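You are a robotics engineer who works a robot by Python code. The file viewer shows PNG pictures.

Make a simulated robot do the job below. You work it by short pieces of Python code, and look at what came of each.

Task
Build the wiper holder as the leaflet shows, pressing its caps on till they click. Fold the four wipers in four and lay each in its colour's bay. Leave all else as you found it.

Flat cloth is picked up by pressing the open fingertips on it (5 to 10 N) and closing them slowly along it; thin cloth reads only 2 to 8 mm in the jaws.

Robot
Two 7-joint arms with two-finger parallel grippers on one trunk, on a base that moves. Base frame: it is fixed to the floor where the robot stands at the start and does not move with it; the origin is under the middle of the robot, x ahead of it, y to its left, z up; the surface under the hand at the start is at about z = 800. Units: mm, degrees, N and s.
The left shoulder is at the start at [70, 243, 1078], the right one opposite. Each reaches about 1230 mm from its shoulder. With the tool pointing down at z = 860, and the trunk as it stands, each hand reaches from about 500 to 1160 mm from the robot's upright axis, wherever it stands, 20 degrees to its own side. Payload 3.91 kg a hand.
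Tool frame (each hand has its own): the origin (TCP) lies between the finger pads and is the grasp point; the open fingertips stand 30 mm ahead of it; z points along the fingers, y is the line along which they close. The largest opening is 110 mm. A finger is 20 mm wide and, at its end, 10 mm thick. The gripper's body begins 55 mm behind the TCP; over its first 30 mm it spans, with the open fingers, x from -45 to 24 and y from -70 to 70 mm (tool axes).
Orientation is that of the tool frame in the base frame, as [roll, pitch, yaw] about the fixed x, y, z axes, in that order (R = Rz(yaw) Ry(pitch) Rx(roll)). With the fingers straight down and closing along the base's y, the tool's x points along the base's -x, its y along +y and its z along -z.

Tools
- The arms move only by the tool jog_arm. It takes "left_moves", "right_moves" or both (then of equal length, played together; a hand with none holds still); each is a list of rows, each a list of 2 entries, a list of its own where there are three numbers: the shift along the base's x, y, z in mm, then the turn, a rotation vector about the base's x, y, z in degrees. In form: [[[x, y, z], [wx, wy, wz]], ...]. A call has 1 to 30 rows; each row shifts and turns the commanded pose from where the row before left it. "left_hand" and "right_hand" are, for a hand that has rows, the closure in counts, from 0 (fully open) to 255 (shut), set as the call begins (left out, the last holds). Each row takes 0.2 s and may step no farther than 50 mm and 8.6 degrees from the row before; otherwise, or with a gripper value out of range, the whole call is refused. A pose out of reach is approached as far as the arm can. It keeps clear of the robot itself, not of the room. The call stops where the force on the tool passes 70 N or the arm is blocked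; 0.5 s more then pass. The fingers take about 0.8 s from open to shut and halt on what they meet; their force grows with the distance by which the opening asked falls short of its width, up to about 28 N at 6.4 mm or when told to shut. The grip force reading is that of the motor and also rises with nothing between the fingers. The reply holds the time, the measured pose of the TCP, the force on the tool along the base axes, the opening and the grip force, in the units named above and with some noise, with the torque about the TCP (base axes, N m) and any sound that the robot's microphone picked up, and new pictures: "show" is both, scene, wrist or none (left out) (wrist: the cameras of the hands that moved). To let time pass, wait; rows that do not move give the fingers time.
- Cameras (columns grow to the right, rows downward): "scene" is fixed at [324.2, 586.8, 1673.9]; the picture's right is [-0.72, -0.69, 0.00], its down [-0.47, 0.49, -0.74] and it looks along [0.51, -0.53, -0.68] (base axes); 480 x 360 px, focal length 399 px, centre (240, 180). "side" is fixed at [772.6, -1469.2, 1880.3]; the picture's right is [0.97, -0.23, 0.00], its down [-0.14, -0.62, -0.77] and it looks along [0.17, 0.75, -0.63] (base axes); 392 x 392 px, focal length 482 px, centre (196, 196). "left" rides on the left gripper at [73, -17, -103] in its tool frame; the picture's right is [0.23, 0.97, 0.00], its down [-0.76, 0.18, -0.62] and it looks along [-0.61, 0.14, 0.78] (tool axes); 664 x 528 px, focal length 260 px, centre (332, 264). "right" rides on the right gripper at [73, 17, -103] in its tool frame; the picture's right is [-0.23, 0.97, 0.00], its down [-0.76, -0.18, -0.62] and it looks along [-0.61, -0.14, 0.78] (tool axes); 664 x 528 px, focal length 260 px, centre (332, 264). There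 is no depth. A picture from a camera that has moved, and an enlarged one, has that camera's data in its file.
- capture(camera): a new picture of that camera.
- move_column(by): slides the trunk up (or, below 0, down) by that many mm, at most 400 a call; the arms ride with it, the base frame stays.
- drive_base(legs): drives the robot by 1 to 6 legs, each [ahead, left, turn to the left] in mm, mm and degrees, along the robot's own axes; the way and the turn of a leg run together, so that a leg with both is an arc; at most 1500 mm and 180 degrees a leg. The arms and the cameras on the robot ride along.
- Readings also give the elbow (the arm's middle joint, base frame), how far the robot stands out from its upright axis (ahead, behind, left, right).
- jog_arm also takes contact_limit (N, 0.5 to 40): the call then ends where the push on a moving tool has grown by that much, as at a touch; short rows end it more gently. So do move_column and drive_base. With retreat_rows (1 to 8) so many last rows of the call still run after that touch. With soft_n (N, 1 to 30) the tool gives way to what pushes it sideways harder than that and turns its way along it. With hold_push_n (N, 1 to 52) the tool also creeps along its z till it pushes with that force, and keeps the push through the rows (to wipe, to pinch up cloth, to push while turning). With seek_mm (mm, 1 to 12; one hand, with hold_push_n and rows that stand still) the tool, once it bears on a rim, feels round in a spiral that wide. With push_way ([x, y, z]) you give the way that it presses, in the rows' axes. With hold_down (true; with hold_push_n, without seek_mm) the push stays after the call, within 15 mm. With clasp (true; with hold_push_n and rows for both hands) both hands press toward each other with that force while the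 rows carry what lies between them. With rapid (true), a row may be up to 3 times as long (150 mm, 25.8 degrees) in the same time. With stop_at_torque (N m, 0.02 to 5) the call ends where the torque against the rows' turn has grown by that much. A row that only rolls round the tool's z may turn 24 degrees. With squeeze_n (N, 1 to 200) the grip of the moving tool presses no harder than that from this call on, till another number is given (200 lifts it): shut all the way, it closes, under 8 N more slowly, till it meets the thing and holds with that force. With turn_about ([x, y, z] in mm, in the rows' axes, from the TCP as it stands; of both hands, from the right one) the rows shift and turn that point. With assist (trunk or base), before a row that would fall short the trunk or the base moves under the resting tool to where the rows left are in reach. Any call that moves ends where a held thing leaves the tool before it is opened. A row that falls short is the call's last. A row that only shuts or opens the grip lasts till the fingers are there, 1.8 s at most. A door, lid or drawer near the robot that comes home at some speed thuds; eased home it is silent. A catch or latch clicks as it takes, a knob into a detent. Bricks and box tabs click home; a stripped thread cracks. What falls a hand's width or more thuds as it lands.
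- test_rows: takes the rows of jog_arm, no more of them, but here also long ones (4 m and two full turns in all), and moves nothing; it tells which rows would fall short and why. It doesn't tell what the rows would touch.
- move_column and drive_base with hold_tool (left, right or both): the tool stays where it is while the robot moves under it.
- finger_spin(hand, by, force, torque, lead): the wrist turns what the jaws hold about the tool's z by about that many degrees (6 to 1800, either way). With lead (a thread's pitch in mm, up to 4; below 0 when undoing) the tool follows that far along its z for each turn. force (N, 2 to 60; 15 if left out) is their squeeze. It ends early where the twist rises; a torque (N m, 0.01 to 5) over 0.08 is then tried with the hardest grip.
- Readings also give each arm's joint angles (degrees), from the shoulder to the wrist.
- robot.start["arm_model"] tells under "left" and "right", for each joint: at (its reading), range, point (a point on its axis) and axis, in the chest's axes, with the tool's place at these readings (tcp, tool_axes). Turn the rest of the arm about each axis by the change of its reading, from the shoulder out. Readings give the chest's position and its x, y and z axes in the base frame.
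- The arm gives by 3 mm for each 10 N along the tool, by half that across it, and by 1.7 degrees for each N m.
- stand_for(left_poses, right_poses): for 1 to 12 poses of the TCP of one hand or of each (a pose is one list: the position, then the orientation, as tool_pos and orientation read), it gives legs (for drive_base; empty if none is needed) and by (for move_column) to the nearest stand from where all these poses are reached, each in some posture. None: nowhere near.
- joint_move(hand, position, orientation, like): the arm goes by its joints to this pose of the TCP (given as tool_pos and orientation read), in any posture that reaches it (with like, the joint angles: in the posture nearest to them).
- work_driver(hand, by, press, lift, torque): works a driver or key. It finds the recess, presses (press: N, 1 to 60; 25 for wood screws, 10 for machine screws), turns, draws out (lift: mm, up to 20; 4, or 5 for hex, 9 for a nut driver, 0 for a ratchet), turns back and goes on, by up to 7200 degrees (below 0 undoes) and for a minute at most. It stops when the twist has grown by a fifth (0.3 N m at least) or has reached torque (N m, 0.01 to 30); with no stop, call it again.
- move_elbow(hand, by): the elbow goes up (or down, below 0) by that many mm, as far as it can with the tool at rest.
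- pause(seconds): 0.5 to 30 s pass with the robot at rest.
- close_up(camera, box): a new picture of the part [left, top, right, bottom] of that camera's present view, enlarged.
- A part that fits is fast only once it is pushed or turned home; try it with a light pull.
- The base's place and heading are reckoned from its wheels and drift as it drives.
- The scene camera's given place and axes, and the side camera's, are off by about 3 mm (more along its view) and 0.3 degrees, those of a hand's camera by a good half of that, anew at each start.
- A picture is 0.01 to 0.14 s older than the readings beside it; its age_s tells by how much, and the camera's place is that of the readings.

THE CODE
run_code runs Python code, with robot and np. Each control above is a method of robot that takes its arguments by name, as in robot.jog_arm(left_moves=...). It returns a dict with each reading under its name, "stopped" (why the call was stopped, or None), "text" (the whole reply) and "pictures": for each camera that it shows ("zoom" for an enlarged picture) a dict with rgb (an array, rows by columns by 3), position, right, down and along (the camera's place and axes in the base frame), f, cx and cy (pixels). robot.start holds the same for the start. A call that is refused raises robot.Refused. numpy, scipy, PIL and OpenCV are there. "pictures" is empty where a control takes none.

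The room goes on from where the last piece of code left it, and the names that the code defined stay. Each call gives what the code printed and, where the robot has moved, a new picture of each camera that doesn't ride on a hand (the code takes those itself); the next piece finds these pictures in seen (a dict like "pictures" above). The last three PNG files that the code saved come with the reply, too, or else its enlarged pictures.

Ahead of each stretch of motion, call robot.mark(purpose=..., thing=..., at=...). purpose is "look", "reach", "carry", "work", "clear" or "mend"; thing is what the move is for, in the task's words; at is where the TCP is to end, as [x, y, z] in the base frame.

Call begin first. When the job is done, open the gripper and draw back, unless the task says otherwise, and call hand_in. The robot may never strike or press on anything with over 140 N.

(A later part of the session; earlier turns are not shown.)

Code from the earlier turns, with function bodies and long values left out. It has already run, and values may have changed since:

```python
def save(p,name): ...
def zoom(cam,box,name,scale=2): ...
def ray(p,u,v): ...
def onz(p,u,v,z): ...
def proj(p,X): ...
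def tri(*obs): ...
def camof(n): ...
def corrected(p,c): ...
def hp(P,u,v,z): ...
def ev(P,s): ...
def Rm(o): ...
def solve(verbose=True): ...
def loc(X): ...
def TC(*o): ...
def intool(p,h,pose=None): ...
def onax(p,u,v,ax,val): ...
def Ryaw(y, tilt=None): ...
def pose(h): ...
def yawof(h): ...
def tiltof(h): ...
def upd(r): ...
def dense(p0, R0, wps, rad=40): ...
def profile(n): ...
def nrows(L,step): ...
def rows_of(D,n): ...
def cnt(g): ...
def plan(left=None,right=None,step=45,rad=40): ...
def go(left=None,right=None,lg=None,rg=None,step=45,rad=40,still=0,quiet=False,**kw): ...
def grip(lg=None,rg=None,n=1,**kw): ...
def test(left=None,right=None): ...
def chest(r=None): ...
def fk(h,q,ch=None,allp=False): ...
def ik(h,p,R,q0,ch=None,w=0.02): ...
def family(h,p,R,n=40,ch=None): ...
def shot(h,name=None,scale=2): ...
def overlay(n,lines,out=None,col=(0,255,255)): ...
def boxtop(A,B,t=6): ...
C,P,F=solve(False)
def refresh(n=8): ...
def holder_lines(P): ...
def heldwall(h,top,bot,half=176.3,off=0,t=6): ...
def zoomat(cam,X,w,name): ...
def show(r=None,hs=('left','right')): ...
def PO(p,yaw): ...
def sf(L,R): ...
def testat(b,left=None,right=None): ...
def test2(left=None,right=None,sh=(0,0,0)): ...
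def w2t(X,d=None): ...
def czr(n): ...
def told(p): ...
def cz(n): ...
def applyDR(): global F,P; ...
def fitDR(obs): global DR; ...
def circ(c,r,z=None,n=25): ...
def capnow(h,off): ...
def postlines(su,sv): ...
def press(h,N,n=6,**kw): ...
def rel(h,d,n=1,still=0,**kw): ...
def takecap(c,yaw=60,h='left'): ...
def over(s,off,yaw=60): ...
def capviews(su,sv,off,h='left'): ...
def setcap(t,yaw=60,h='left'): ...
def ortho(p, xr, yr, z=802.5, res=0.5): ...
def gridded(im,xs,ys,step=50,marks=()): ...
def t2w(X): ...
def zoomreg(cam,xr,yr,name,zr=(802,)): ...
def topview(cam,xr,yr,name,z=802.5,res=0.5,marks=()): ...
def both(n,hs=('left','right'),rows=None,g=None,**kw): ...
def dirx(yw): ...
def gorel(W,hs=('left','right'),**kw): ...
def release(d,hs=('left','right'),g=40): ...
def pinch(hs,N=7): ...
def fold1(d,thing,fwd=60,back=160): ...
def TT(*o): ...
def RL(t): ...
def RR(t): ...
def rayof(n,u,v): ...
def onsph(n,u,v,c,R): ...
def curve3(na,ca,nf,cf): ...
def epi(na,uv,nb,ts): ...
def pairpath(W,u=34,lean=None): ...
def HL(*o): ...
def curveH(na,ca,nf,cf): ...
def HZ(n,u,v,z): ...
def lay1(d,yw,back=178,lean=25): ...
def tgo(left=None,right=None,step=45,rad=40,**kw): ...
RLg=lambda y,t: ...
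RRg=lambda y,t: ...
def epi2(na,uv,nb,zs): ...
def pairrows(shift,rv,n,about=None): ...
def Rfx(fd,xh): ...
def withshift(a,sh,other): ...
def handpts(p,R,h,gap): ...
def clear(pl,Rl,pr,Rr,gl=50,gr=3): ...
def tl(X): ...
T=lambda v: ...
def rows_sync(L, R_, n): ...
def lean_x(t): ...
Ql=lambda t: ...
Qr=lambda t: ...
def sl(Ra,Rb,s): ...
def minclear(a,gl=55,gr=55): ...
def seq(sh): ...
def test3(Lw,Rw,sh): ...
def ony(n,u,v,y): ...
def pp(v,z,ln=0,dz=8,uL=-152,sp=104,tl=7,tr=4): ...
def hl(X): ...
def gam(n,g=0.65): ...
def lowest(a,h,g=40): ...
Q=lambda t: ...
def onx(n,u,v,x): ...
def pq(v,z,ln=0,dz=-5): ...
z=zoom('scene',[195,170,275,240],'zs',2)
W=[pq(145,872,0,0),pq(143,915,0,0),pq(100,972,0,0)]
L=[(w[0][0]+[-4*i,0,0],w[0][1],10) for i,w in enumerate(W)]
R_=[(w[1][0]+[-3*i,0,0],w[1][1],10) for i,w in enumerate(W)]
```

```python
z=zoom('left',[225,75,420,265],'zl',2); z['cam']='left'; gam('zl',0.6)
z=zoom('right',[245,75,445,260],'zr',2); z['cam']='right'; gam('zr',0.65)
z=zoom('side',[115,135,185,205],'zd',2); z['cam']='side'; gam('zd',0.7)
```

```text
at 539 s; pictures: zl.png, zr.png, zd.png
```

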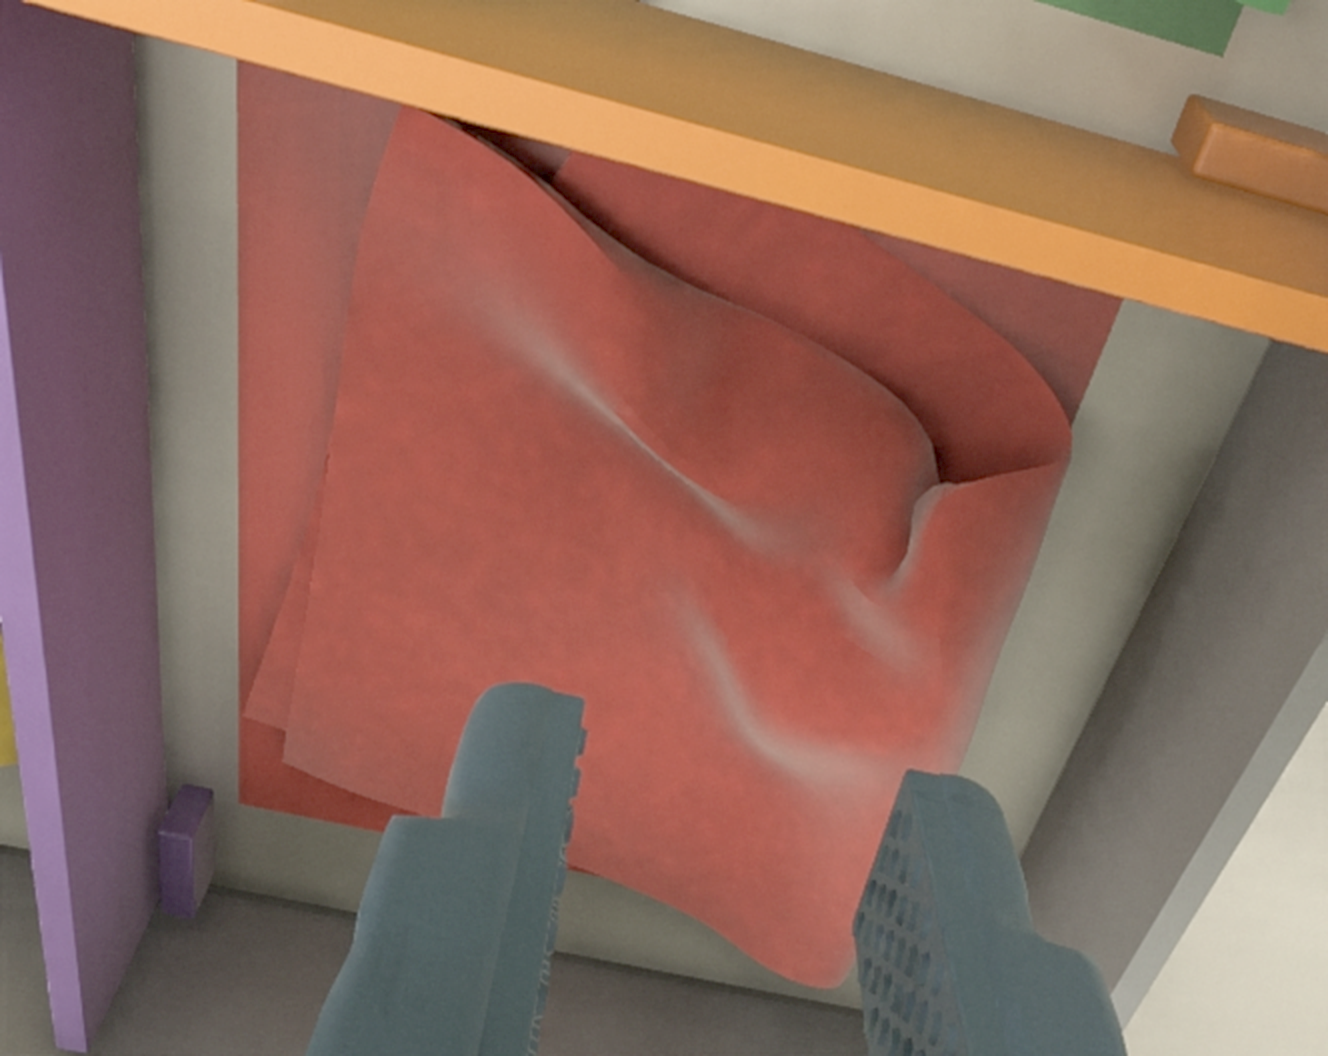

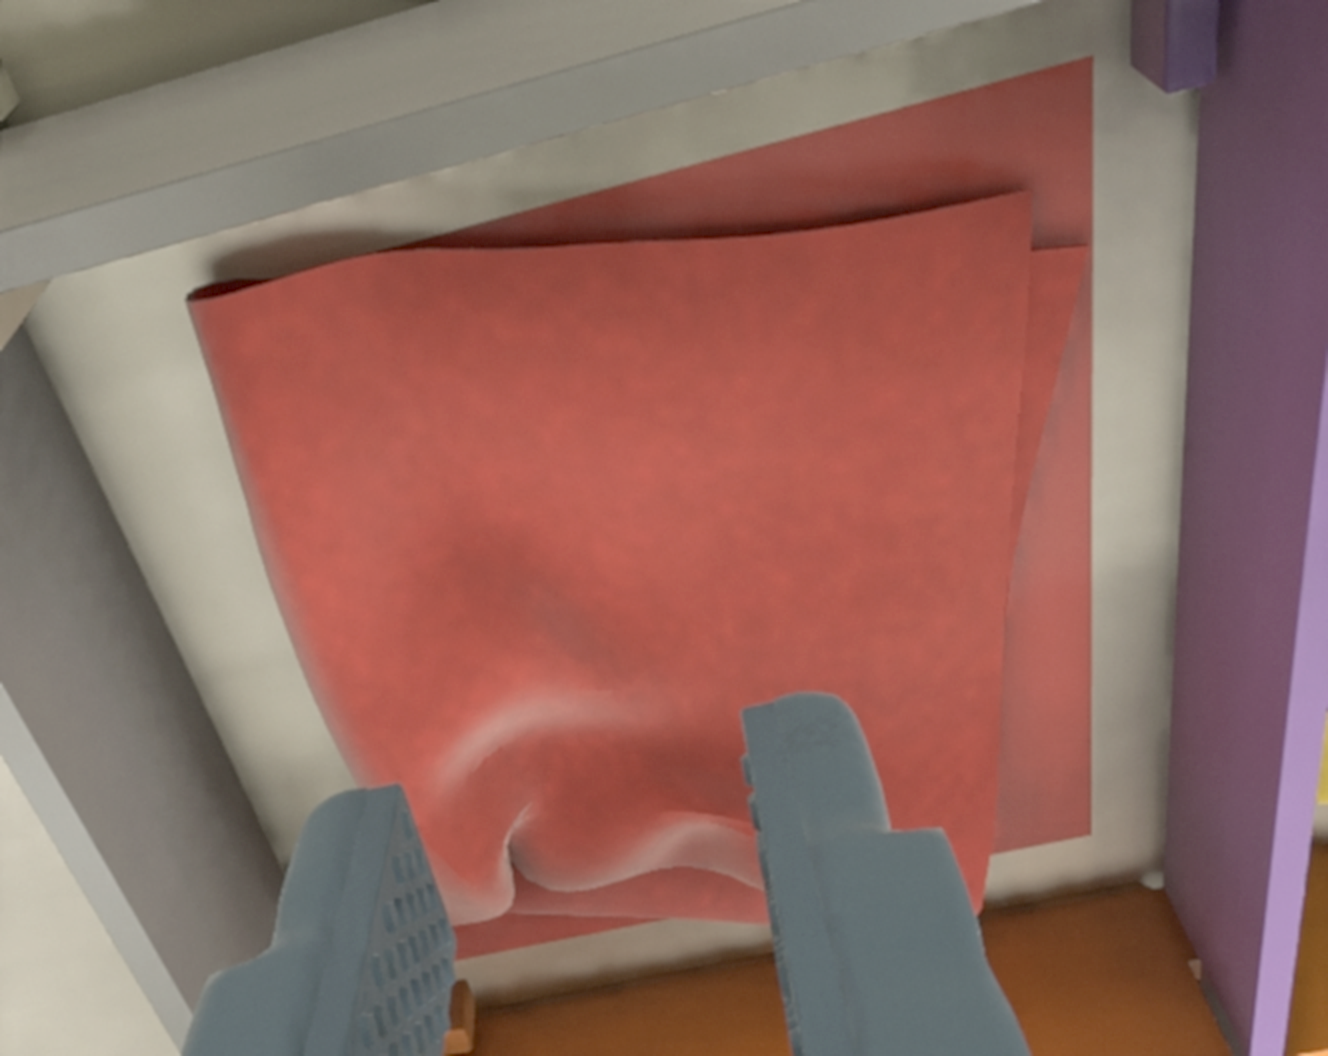

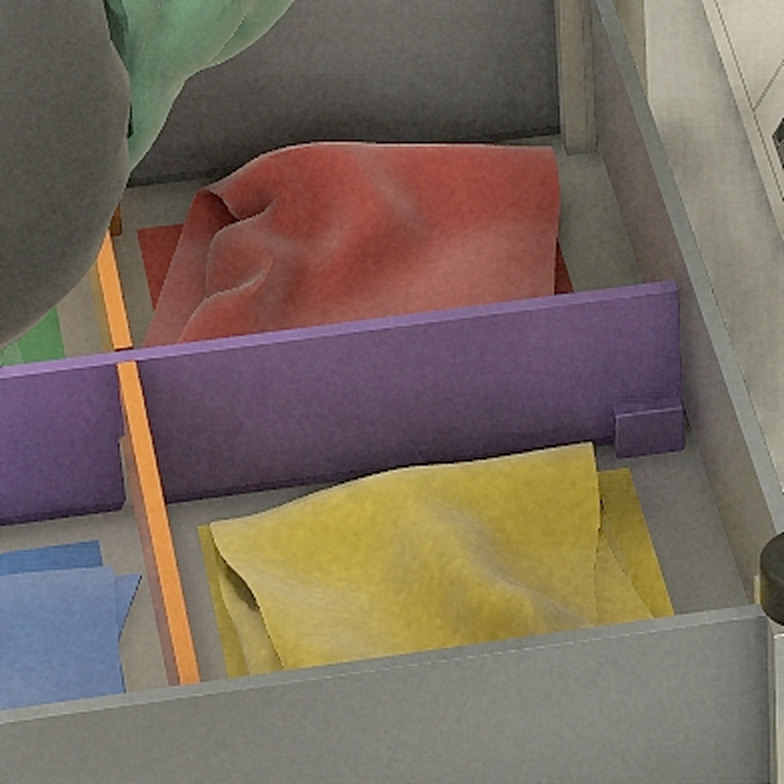

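```python
def H(*o):
    X,e=TC(*o); return hl(X),e
print('top corner',H(('zl',284,763),('zr',1030,191)))
print('inner corner',H(('zl',245,715),('zr',1088,247)))
print('ridge end',H(('zl',835,985),('zr',188,298)),H(('zr',188,298),('zd',553,147)))
print('wrinkle',H(('zl',935,488),('zr',505,912)),H(('zl',935,488),('zd',235,215)))
print('valley',H(('zl',895,585),('zr',520,815)),H(('zl',895,585),('zd',272,205)))
print('centre',H(('zl',1068,455),('zd',200,195)))
print('hump',H(('zl',790,760),('zr',520,705)), H(('zl',870,770),('zd',330,145)))
print('tube end',H(('zl',410,108),('zr',985,905)))
print('tube',H(('zl',640,440),('zr',700,820)),H(('zl',900,400),('zr',560,888)),H(('zl',900,400),('zd',210,250)))
print('bottom wing',hl(onz(cz('zl'),565,160,813)),hl(onz(cz('zr'),765,922,815)))
```

```text
top corner (array([143.,  26., 813.]), [0.8, 0.8])
inner corner (array([134.,  17., 813.]), [1.1, 1.1])
ridge end (array([163., 151., 826.]), [0.3, 0.3]) (array([163., 151., 827.]), [0.3, 0.3])
wrinkle (array([ 46., 134., 835.]), [0.5, 0.5]) (array([ 49., 135., 826.]), [0.3, 0.3])
valley (array([ 65., 130., 832.]), [3.4, 3.4]) (array([ 63., 132., 832.]), [1.9, 1.9])
centre (array([ 39., 155., 823.]), [0.6, 0.6])
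hump (array([ 95., 120., 845.]), [2.3, 2.3]) (array([ 85., 134., 853.]), [2.9, 2.9])
tube end (array([ 16.,  42., 824.]), [2.2, 2.2])
tube (array([ 53.,  90., 828.]), [4.0, 4.0]) (array([ 39., 125., 821.]), [0.5, 0.5]) (array([ 39., 126., 820.]), [0.5, 0.5])
bottom wing [ 20.  66. 813.] [ 14.  85. 815.]
at 539 s; pictures: none, as the robot has not moved
```

```python
shot('left','L1',2); shot('right','R1',2)
s=robot.capture(camera='scene')['pictures']['scene']
def proj(p,X):
    d=np.array(X,float)-np.array(p['position']); z=d@np.array(p['along'])
    return np.array([p['cx']+p['f']*(d@np.array(p['right']))/z, p['cy']+p['f']*(d@np.array(p['down']))/z])
c=proj(s,[840,-45,830]); print(c)
zoom('scene',[int(c[0]-90),int(c[1]-70),int(c[0]+90),int(c[1]+65)],'S1',2)
```

```text
[261.2 203.8]
at 539 s; pictures: L1.png, R1.png, S1.png
```

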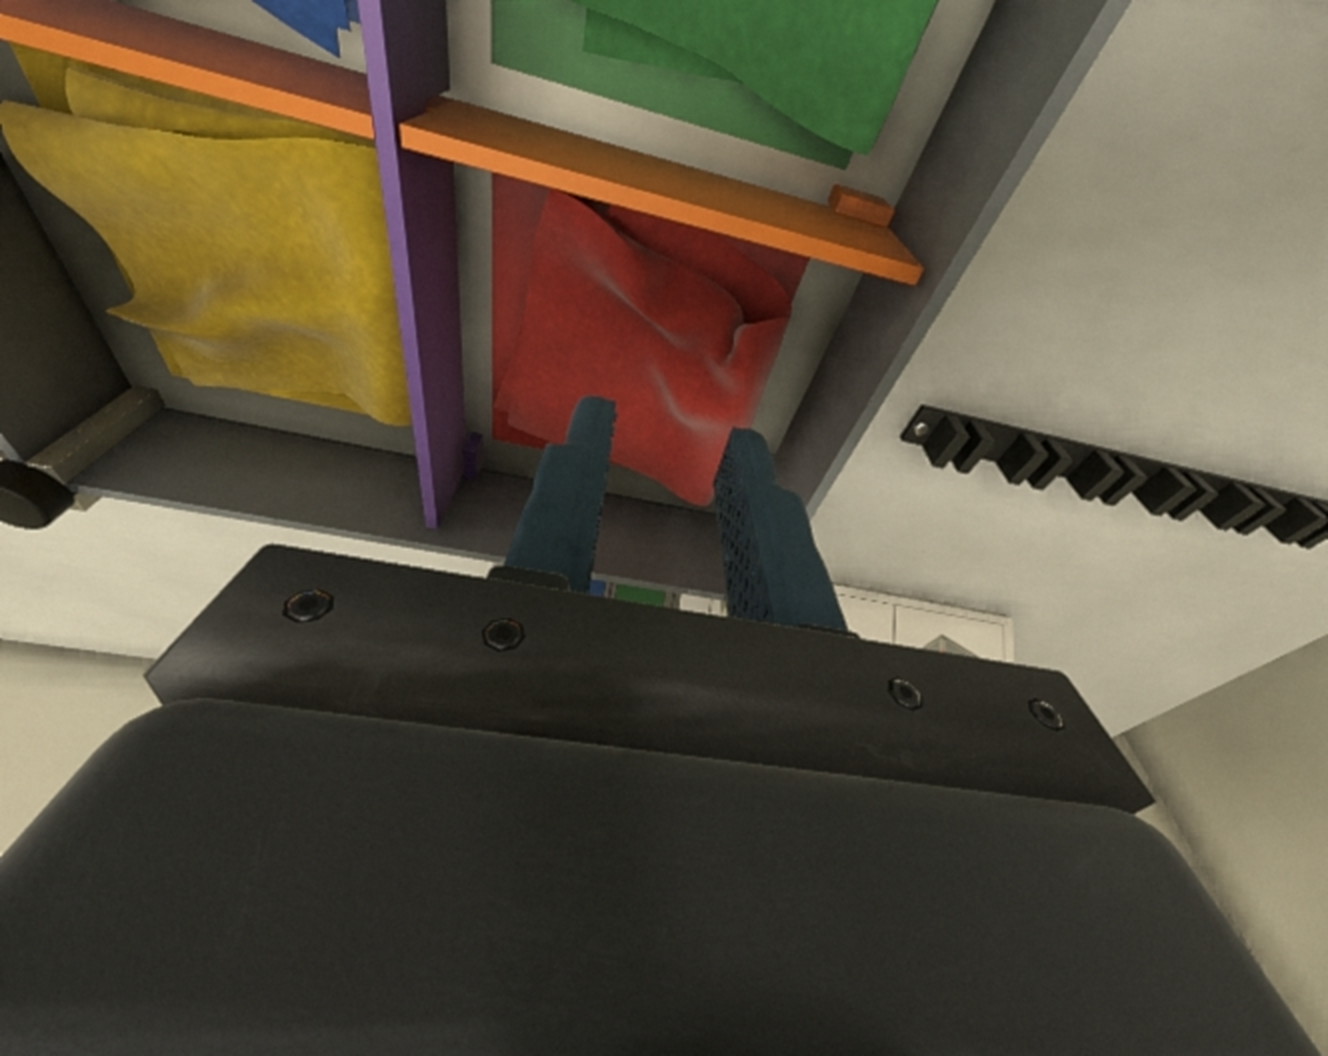

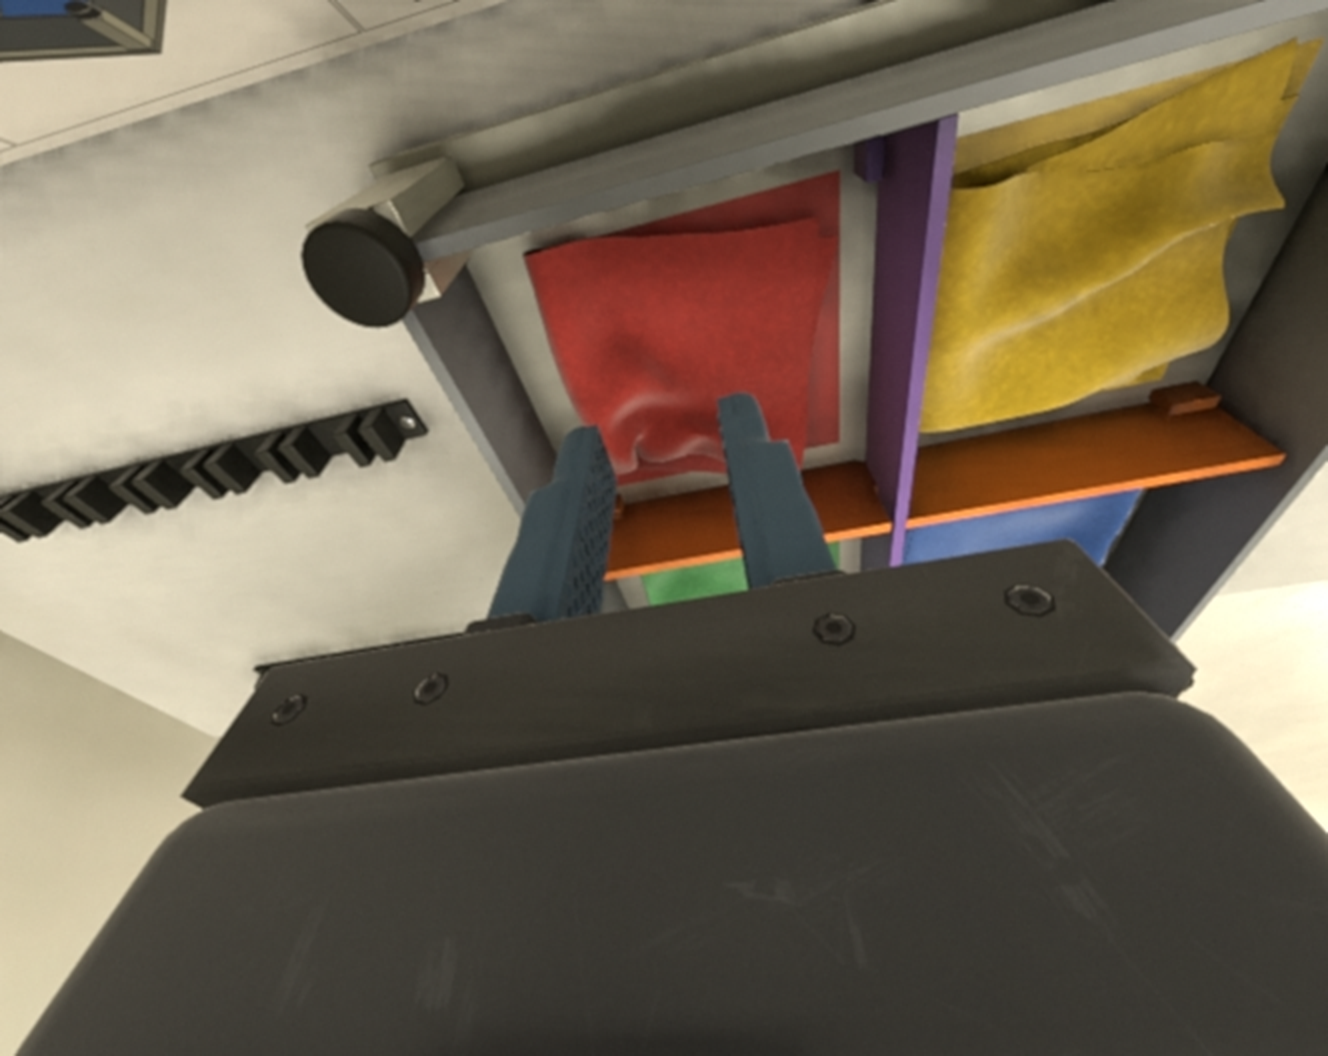

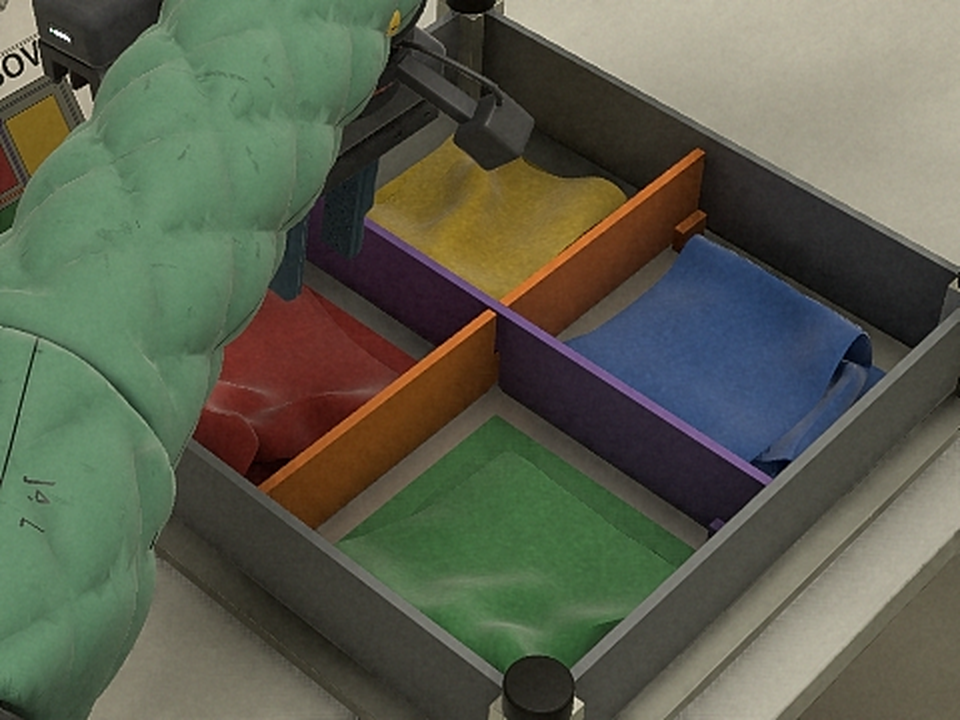

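```python
z=zoom('left',[230,70,430,270],'L2',2); z['cam']='left'; gam('L2',0.7)
z=zoom('right',[245,70,435,260],'R2',2); z['cam']='right'; gam('R2',0.7)
```

```text
at 539 s; pictures: L2.png, R2.png
```

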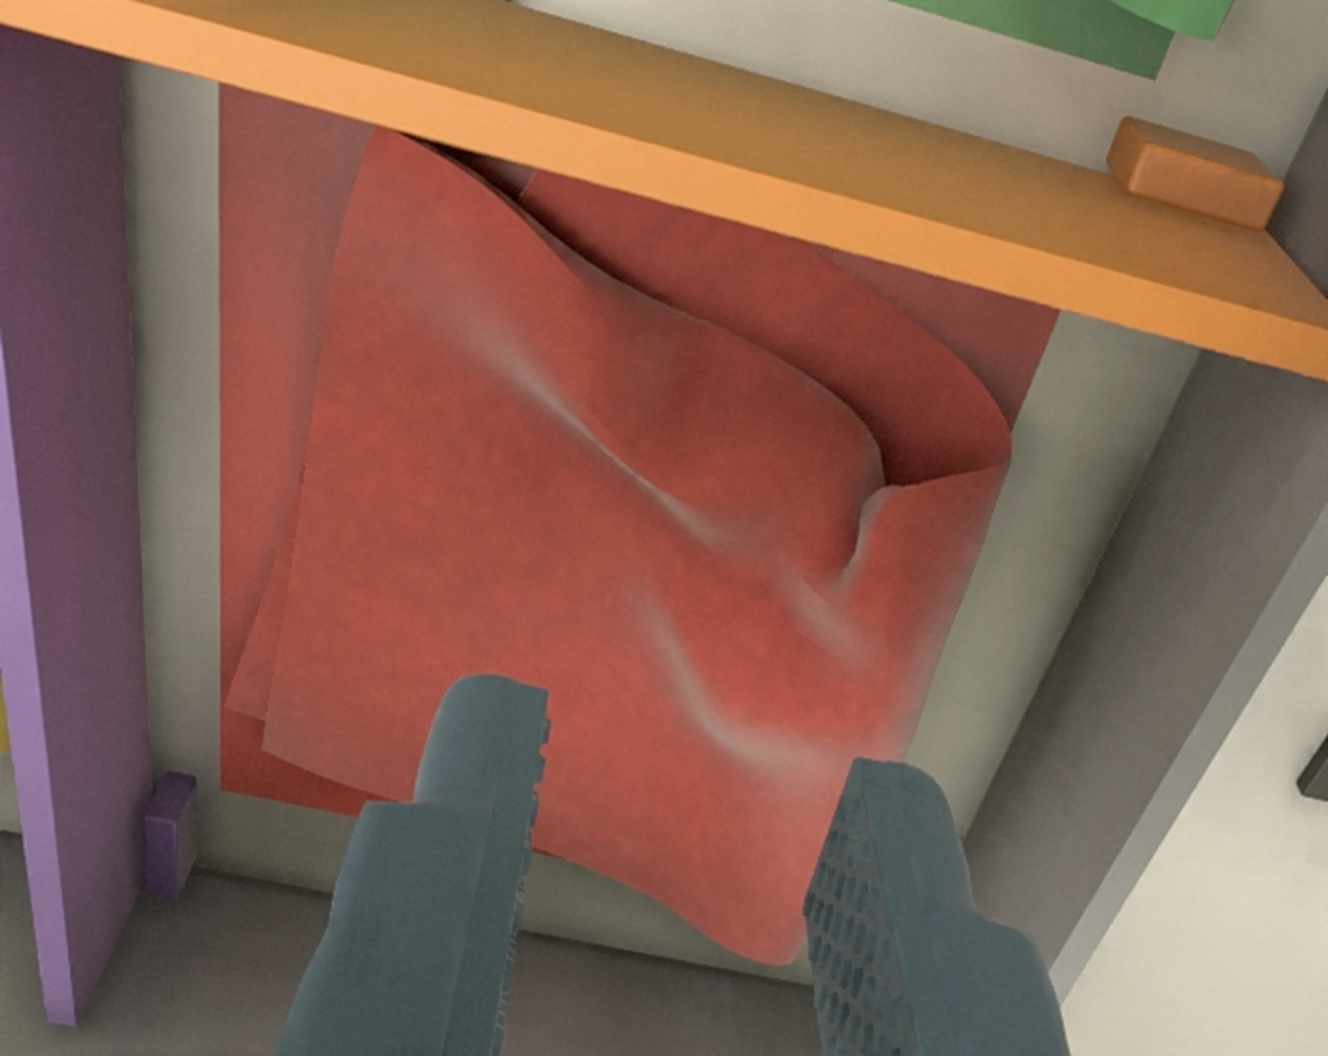

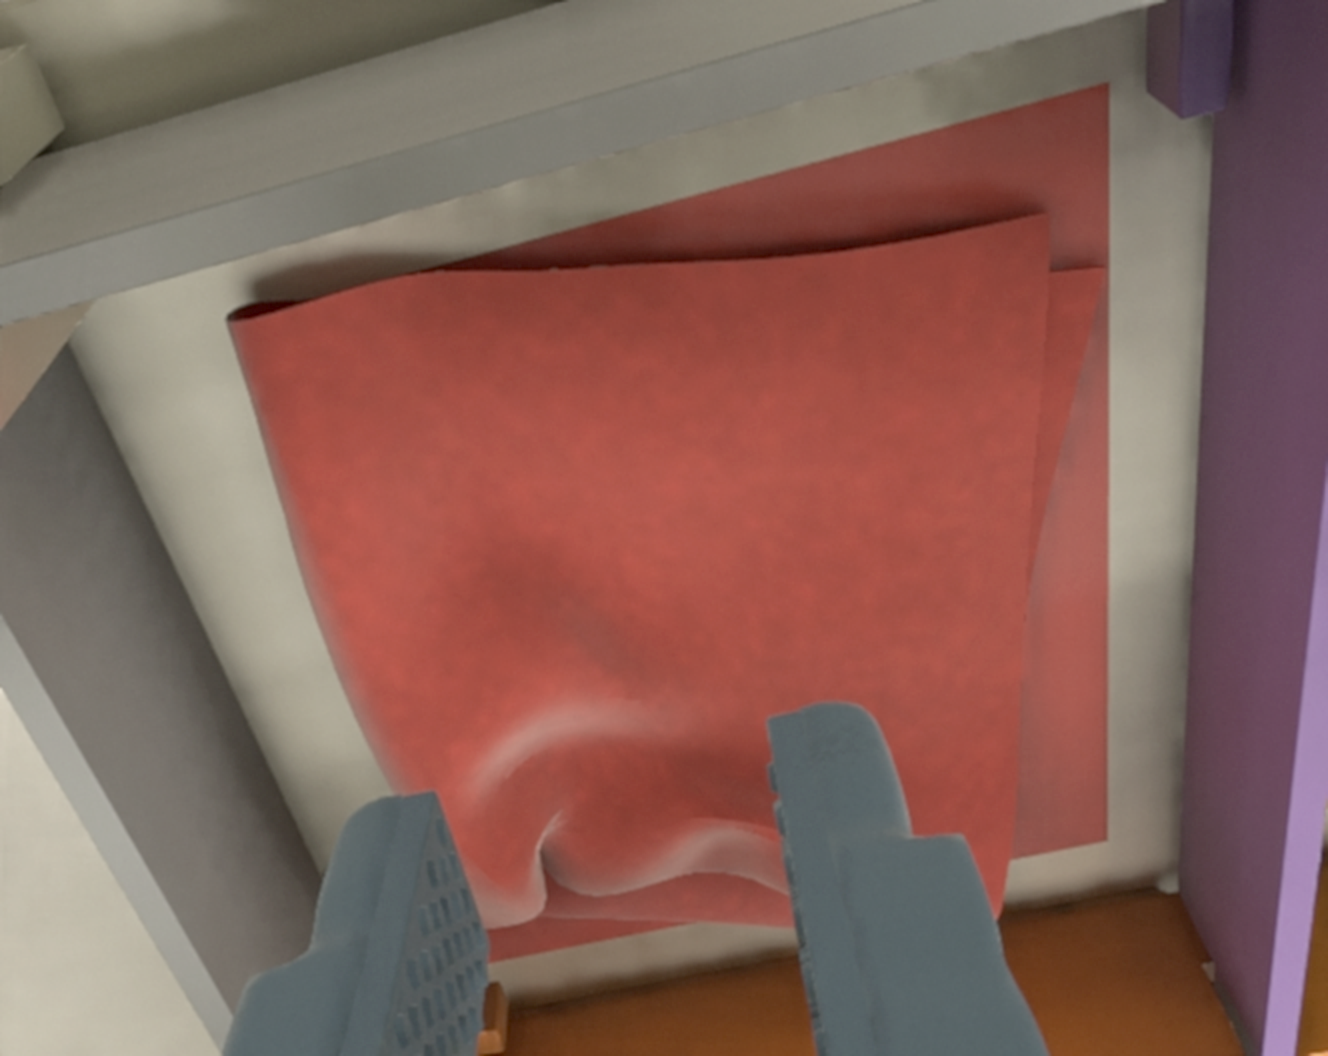

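```python
T=hp(P,86,125,890); print(T)
L=[(hp(P,60,112,965),RL(4)),(hp(P,86,125,930),RL(0)),(T,RL(0))]
Rr_=[(np.array([978,-40,1000.]),RR(3)),(np.array([900,-360,1060.]),RR(0))]
a=plan(L,Rr_,45,40); print(len(a['left_moves']), minclear(a,32,110))
print(robot.test_rows(**a)['text'])
```

```text
[925.9  79.8 890. ]
11 [20, 10, 9, 29, 75, 121, 165, 210, 254, 288, 304]
every row is in reach
at 539 s; pictures: scene, side
```

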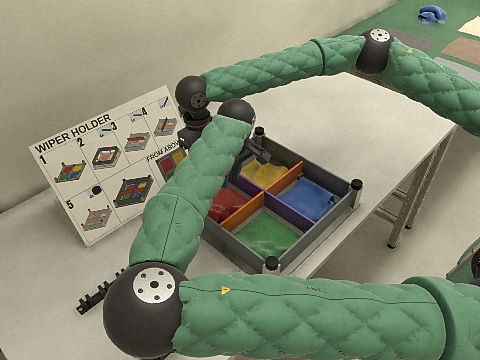

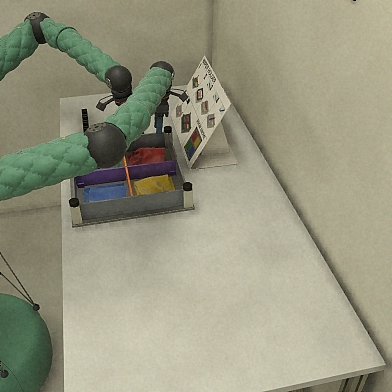

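```python
Zr=[[0,0,0],[0,0,0]]
aR=plan(None,Rr_,45,40)['right_moves']
dl=dense(*pose('left'),L,40); aL=[Zr]*3+rows_of(dl,len(aR)-3)
a={'left_moves':aL,'right_moves':aR}
print(len(aL),len(aR),minclear(a,32,110)); t=robot.test_rows(**a)['text']; print(t)
if 'every row is in reach' in t and min(minclear(a,32,110))>=15:
    robot.mark(purpose='reach',thing='red wiper',at=[float(x) for x in T])
    r=upd(robot.jog_arm(**a,left_hand=cnt(16),right_hand=0)); show(r,['left','right'])
    z=zoom('left',[200,60,470,330],'L3',2); z['cam']='left'; gam('L3',0.7)
```

```text
11 11 [24, 24, 21, 19, 66, 115, 162, 208, 254, 288, 304]
every row is in reach
left [926.3  79.9 890.2] yaw 0.40 tilt [0.1, 0.1] F [0.5, 0.6, 0.5] M [-0.07, 0.06, 0.0] gap 16.1 gf 0.1 q [106, 49, -109, 107, -83, 80, -125] elb [602.0, 460.0, 1170.0]
right [ 900.1 -360.1 1060. ] yaw -179.70 tilt [-0.2, -0.0] F [0.0, 0.6, 0.3] M [-0.08, 0.0, 0.01] gap 109.8 gf 0.1 q [114, 46, -101, 107, 107, -91, -120] elb [608.0, -775.0, 1237.0]
  clock 542.0 stopped None []
at 542 s; pictures: scene, side, L3.png
```

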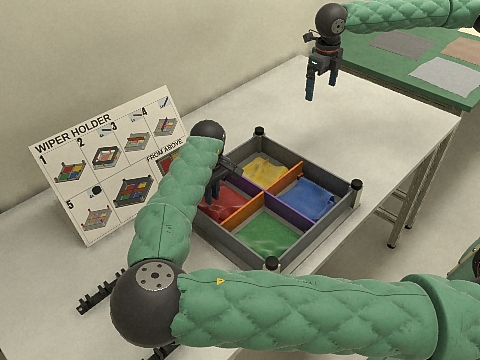

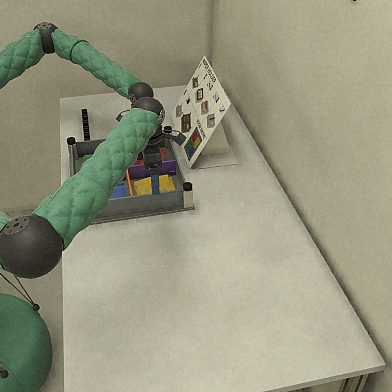

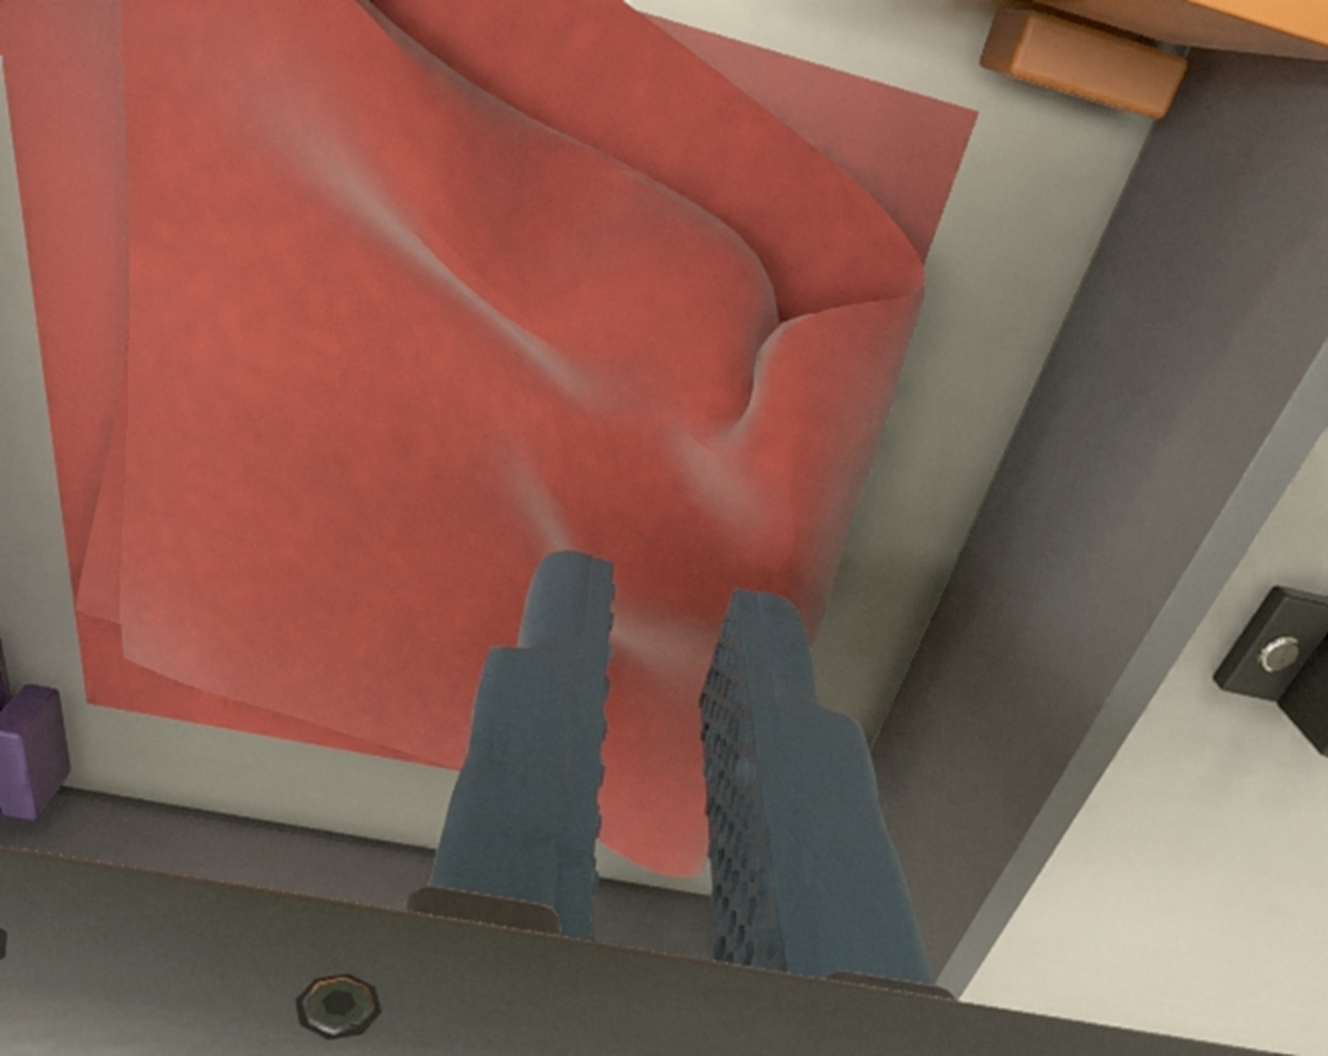

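```python
for nm,o in dict(crease=[('L2',843,583),('L3',722,443)],notch=[('L2',886,487),('L3',779,322)],corner=[('L2',1008,464),('L3',922,291)],ridge_end=[('L2',793,962),('L3',697,874)],free=[('L2',264,749),('L3',124,657)],hump=[('L2',740,748),('L3',640,648)],r2=[('L2',600,445),('L3',455,285)]).items():
    X,e=TC(*o); print(nm,hl(X),e)
```

```text
crease [ 66. 132. 831.] [1.3, 1.3]
notch [ 47. 135. 829.] [0.3, 0.3]
corner [ 39. 154. 829.] [0.1, 0.1]
ridge_end [137. 144. 855.] [0.1, 0.1]
free [142.  27. 813.] [0.0, 0.0]
hump [120. 129. 806.] [0.4, 0.4]
r2 [ 56.  85. 821.] [0.1, 0.1]
at 542 s; pictures: none, as the robot has not moved
```

```python
robot.mark(purpose='work',thing='red wiper',at=[926.0,80.0,846.0])
r=upd(robot.jog_arm(left_moves=[[[0,0,-10],[0,0,0]]]*3+[[[0,0,-4],[0,0,0]]]*5,contact_limit=4)); show(r,['left'])
z=zoom('left',[170,20,500,330],'L4',2); z['cam']='left'; gam('L4',0.7)
```

```text
left [925.7  80.  846.9] yaw 0.40 tilt [0.2, 0.1] F [0.2, 0.1, 2.2] M [-0.02, 0.07, 0.0] gap 16.0 gf 0.0 q [103, 49, -111, 106, -85, 77, -124] elb [608.0, 458.0, 1154.0]
  clock 544.8 stopped stopped in row 8 (left hand): the force on the tool changed by as much as was asked; the commanded pose now lies on the row's line, as far along as the tool got ["stopped in row 8 (left hand): the force on the tool changed by as much as was asked; the commanded pose now lies on the row's line, as far along as the tool got"]
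at 545 s; pictures: scene, side, L4.png
```

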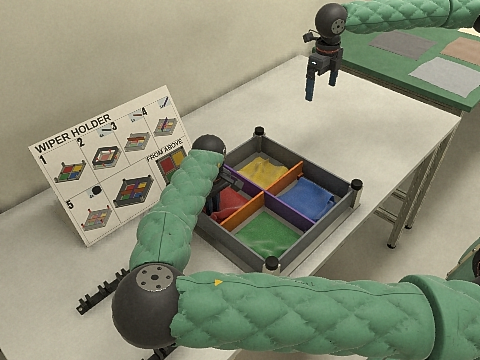

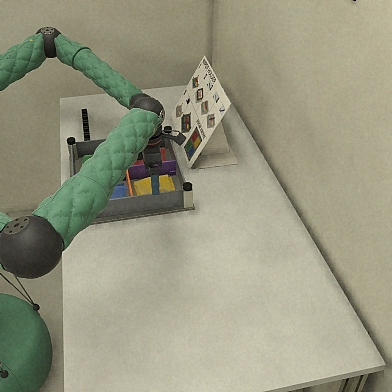

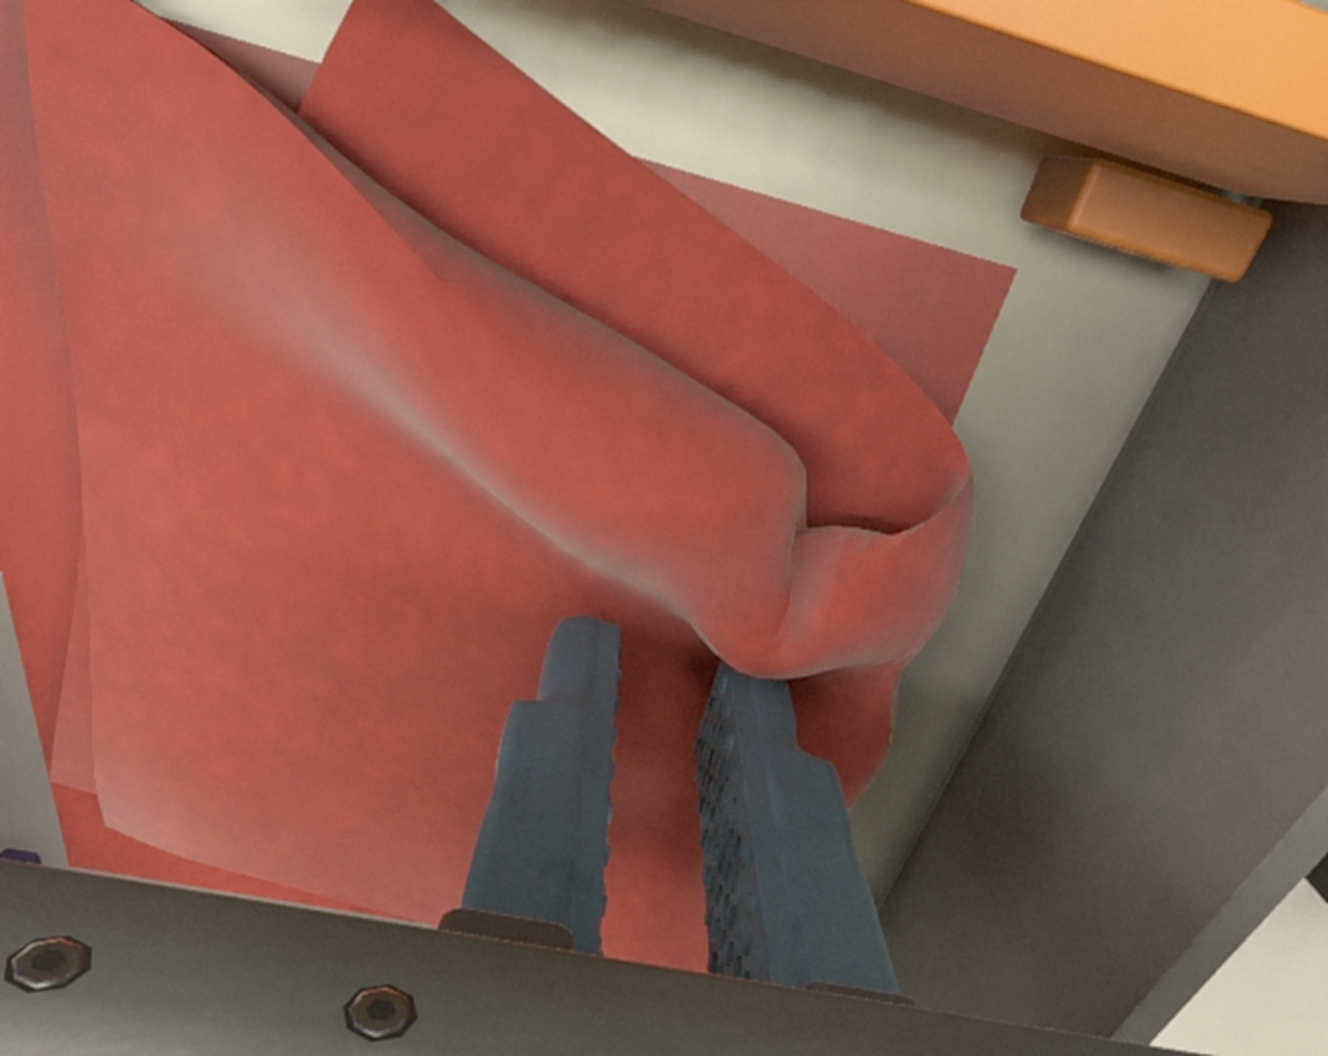

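```python
robot.mark(purpose='clear',thing='red wiper',at=[922.0,80.0,900.0])
r=upd(robot.jog_arm(left_moves=[[[0,0,20],[0,0,0]],[[-1,0,20],[0,0,0]],[[-3,0,13],[0,0,0]],Zr,Zr])); show(r,['left'])
z=zoom('left',[200,60,470,330],'L5',2); z['cam']='left'; gam('L5',0.7)
c=proj(s,hp(P,80,100,825)); print(c)
z=zoom('scene',[int(c[0]-32),int(c[1]-24),int(c[0]+32),int(c[1]+24)],'S5',2); z['cam']='scene'; gam('S5',0.7)
```

```text
left [921.9  80.3 899.9] yaw 0.40 tilt [0.1, 0.1] F [0.3, 0.6, 0.3] M [-0.07, 0.05, -0.02] gap 16.1 gf 0.1 q [106, 50, -109, 107, -83, 81, -124] elb [599.0, 463.0, 1171.0]
  clock 545.8 stopped None ['left_mean force: [0.27, 0.54, 0.56]', 'right_mean force: [0.31, 0.31, 0.25]']
[217.8 209.2]
at 546 s; pictures: scene, side, L5.png, S5.png
```

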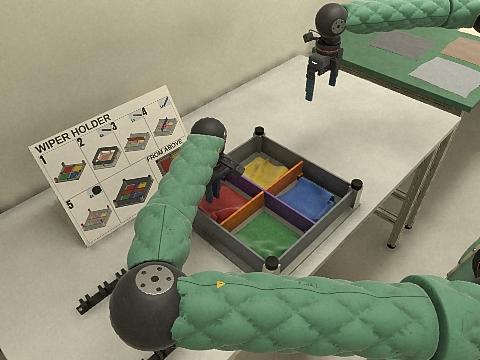

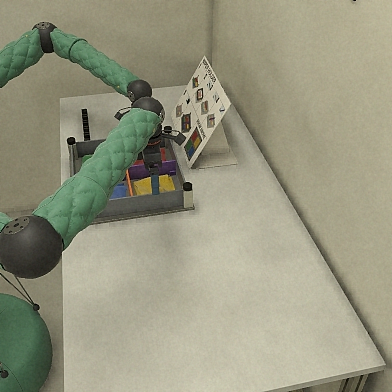

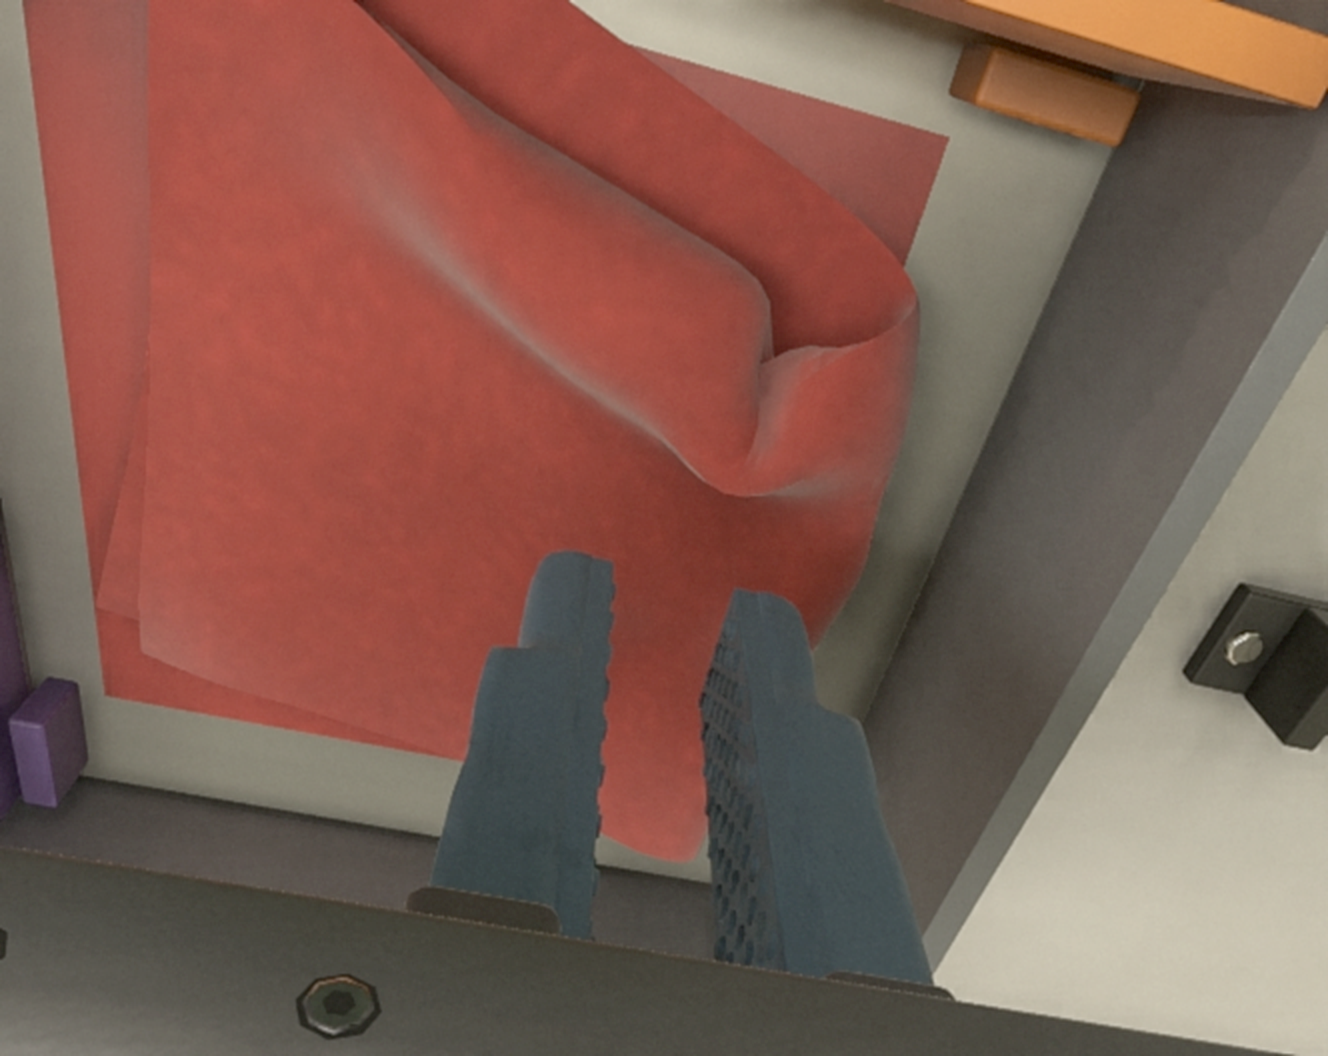

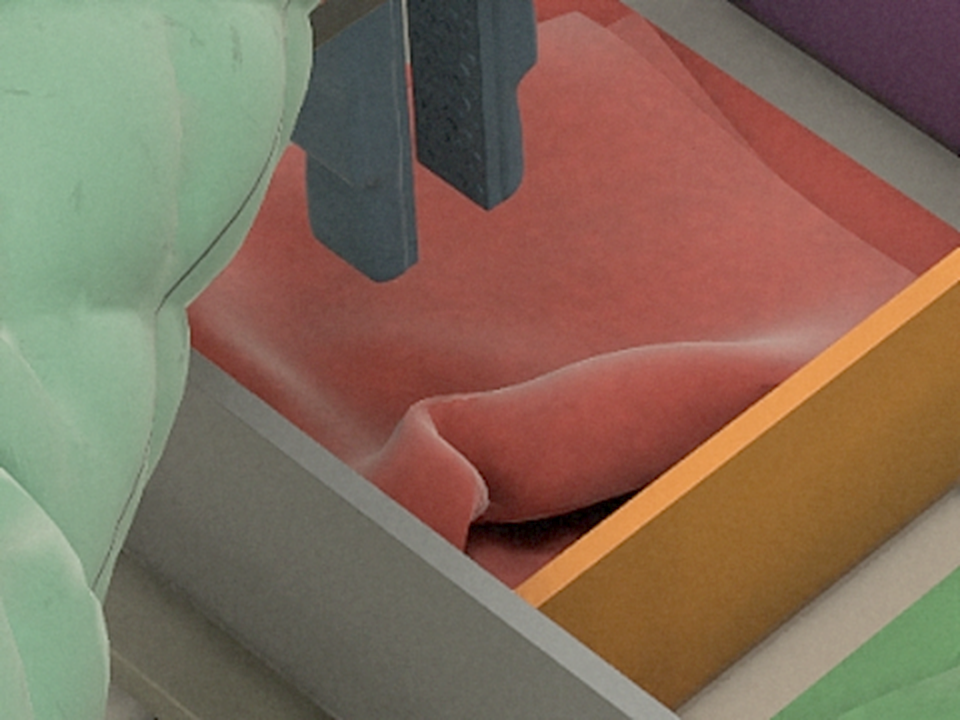

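```python
for nm,o in dict(peak=[('L5',742,478),('S5',422,405)],notch=[('L5',770,360),('S5',487,510)],free=[('L5',142,651),('S5',578,12)],free2=[('L5',98,607),('S5',635,13)],peak45=[('L5',745,470),('L4',775,655)],notch45=[('L5',770,360),('L4',805,528)],corner45=[('L5',914,300),('L4',968,478)]).items():
    X,e=TC(*o); print(nm,hl(X),e)
```

```text
peak [ 69. 137. 835.] [0.4, 0.4]
notch [ 53. 138. 820.] [0.7, 0.7]
free [140.  28. 815.] [0.4, 0.4]
free2 [132.  19. 814.] [0.3, 0.3]
peak45 [ 68. 138. 832.] [0.3, 0.3]
notch45 [ 52. 138. 824.] [0.3, 0.3]
corner45 [ 38. 156. 830.] [0.9, 0.9]
at 546 s; pictures: none, as the robot has not moved
```

```python
robot.mark(purpose='clear',thing='red wiper',at=[800.0,230.0,1070.0])
r=tgo(left=[(np.array([915,80,990.]),RL(0)),(np.array([800,230,1070.]),RL(0))],step=42,rad=50,lg=110,still=2)
shot('left','L6',2); shot('right','R6',2)
c=proj(s,[840,-45,830])
z=zoom('scene',[int(c[0]-85),int(c[1]-62),int(c[0]+95),int(c[1]+73)],'S6',2); z['cam']='scene'; gam('S6',0.8)
```

```text
left [ 800.4  231.1 1069.4] yaw 0.30 tilt [0.1, -0.1] F [0.7, 0.5, 0.4] M [-0.05, 0.09, -0.01] gap 109.8 gf 0.1 q [121, 70, -104, 117, -75, 98, -132] elb [429.0, 567.0, 1186.0]
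  clock 548.2 stopped None ['left_mean force: [0.44, 0.54, 0.56]', 'right_mean force: [0.35, 0.23, 0.14]']
at 548 s; pictures: scene, side, L6.png, R6.png, S6.png
```

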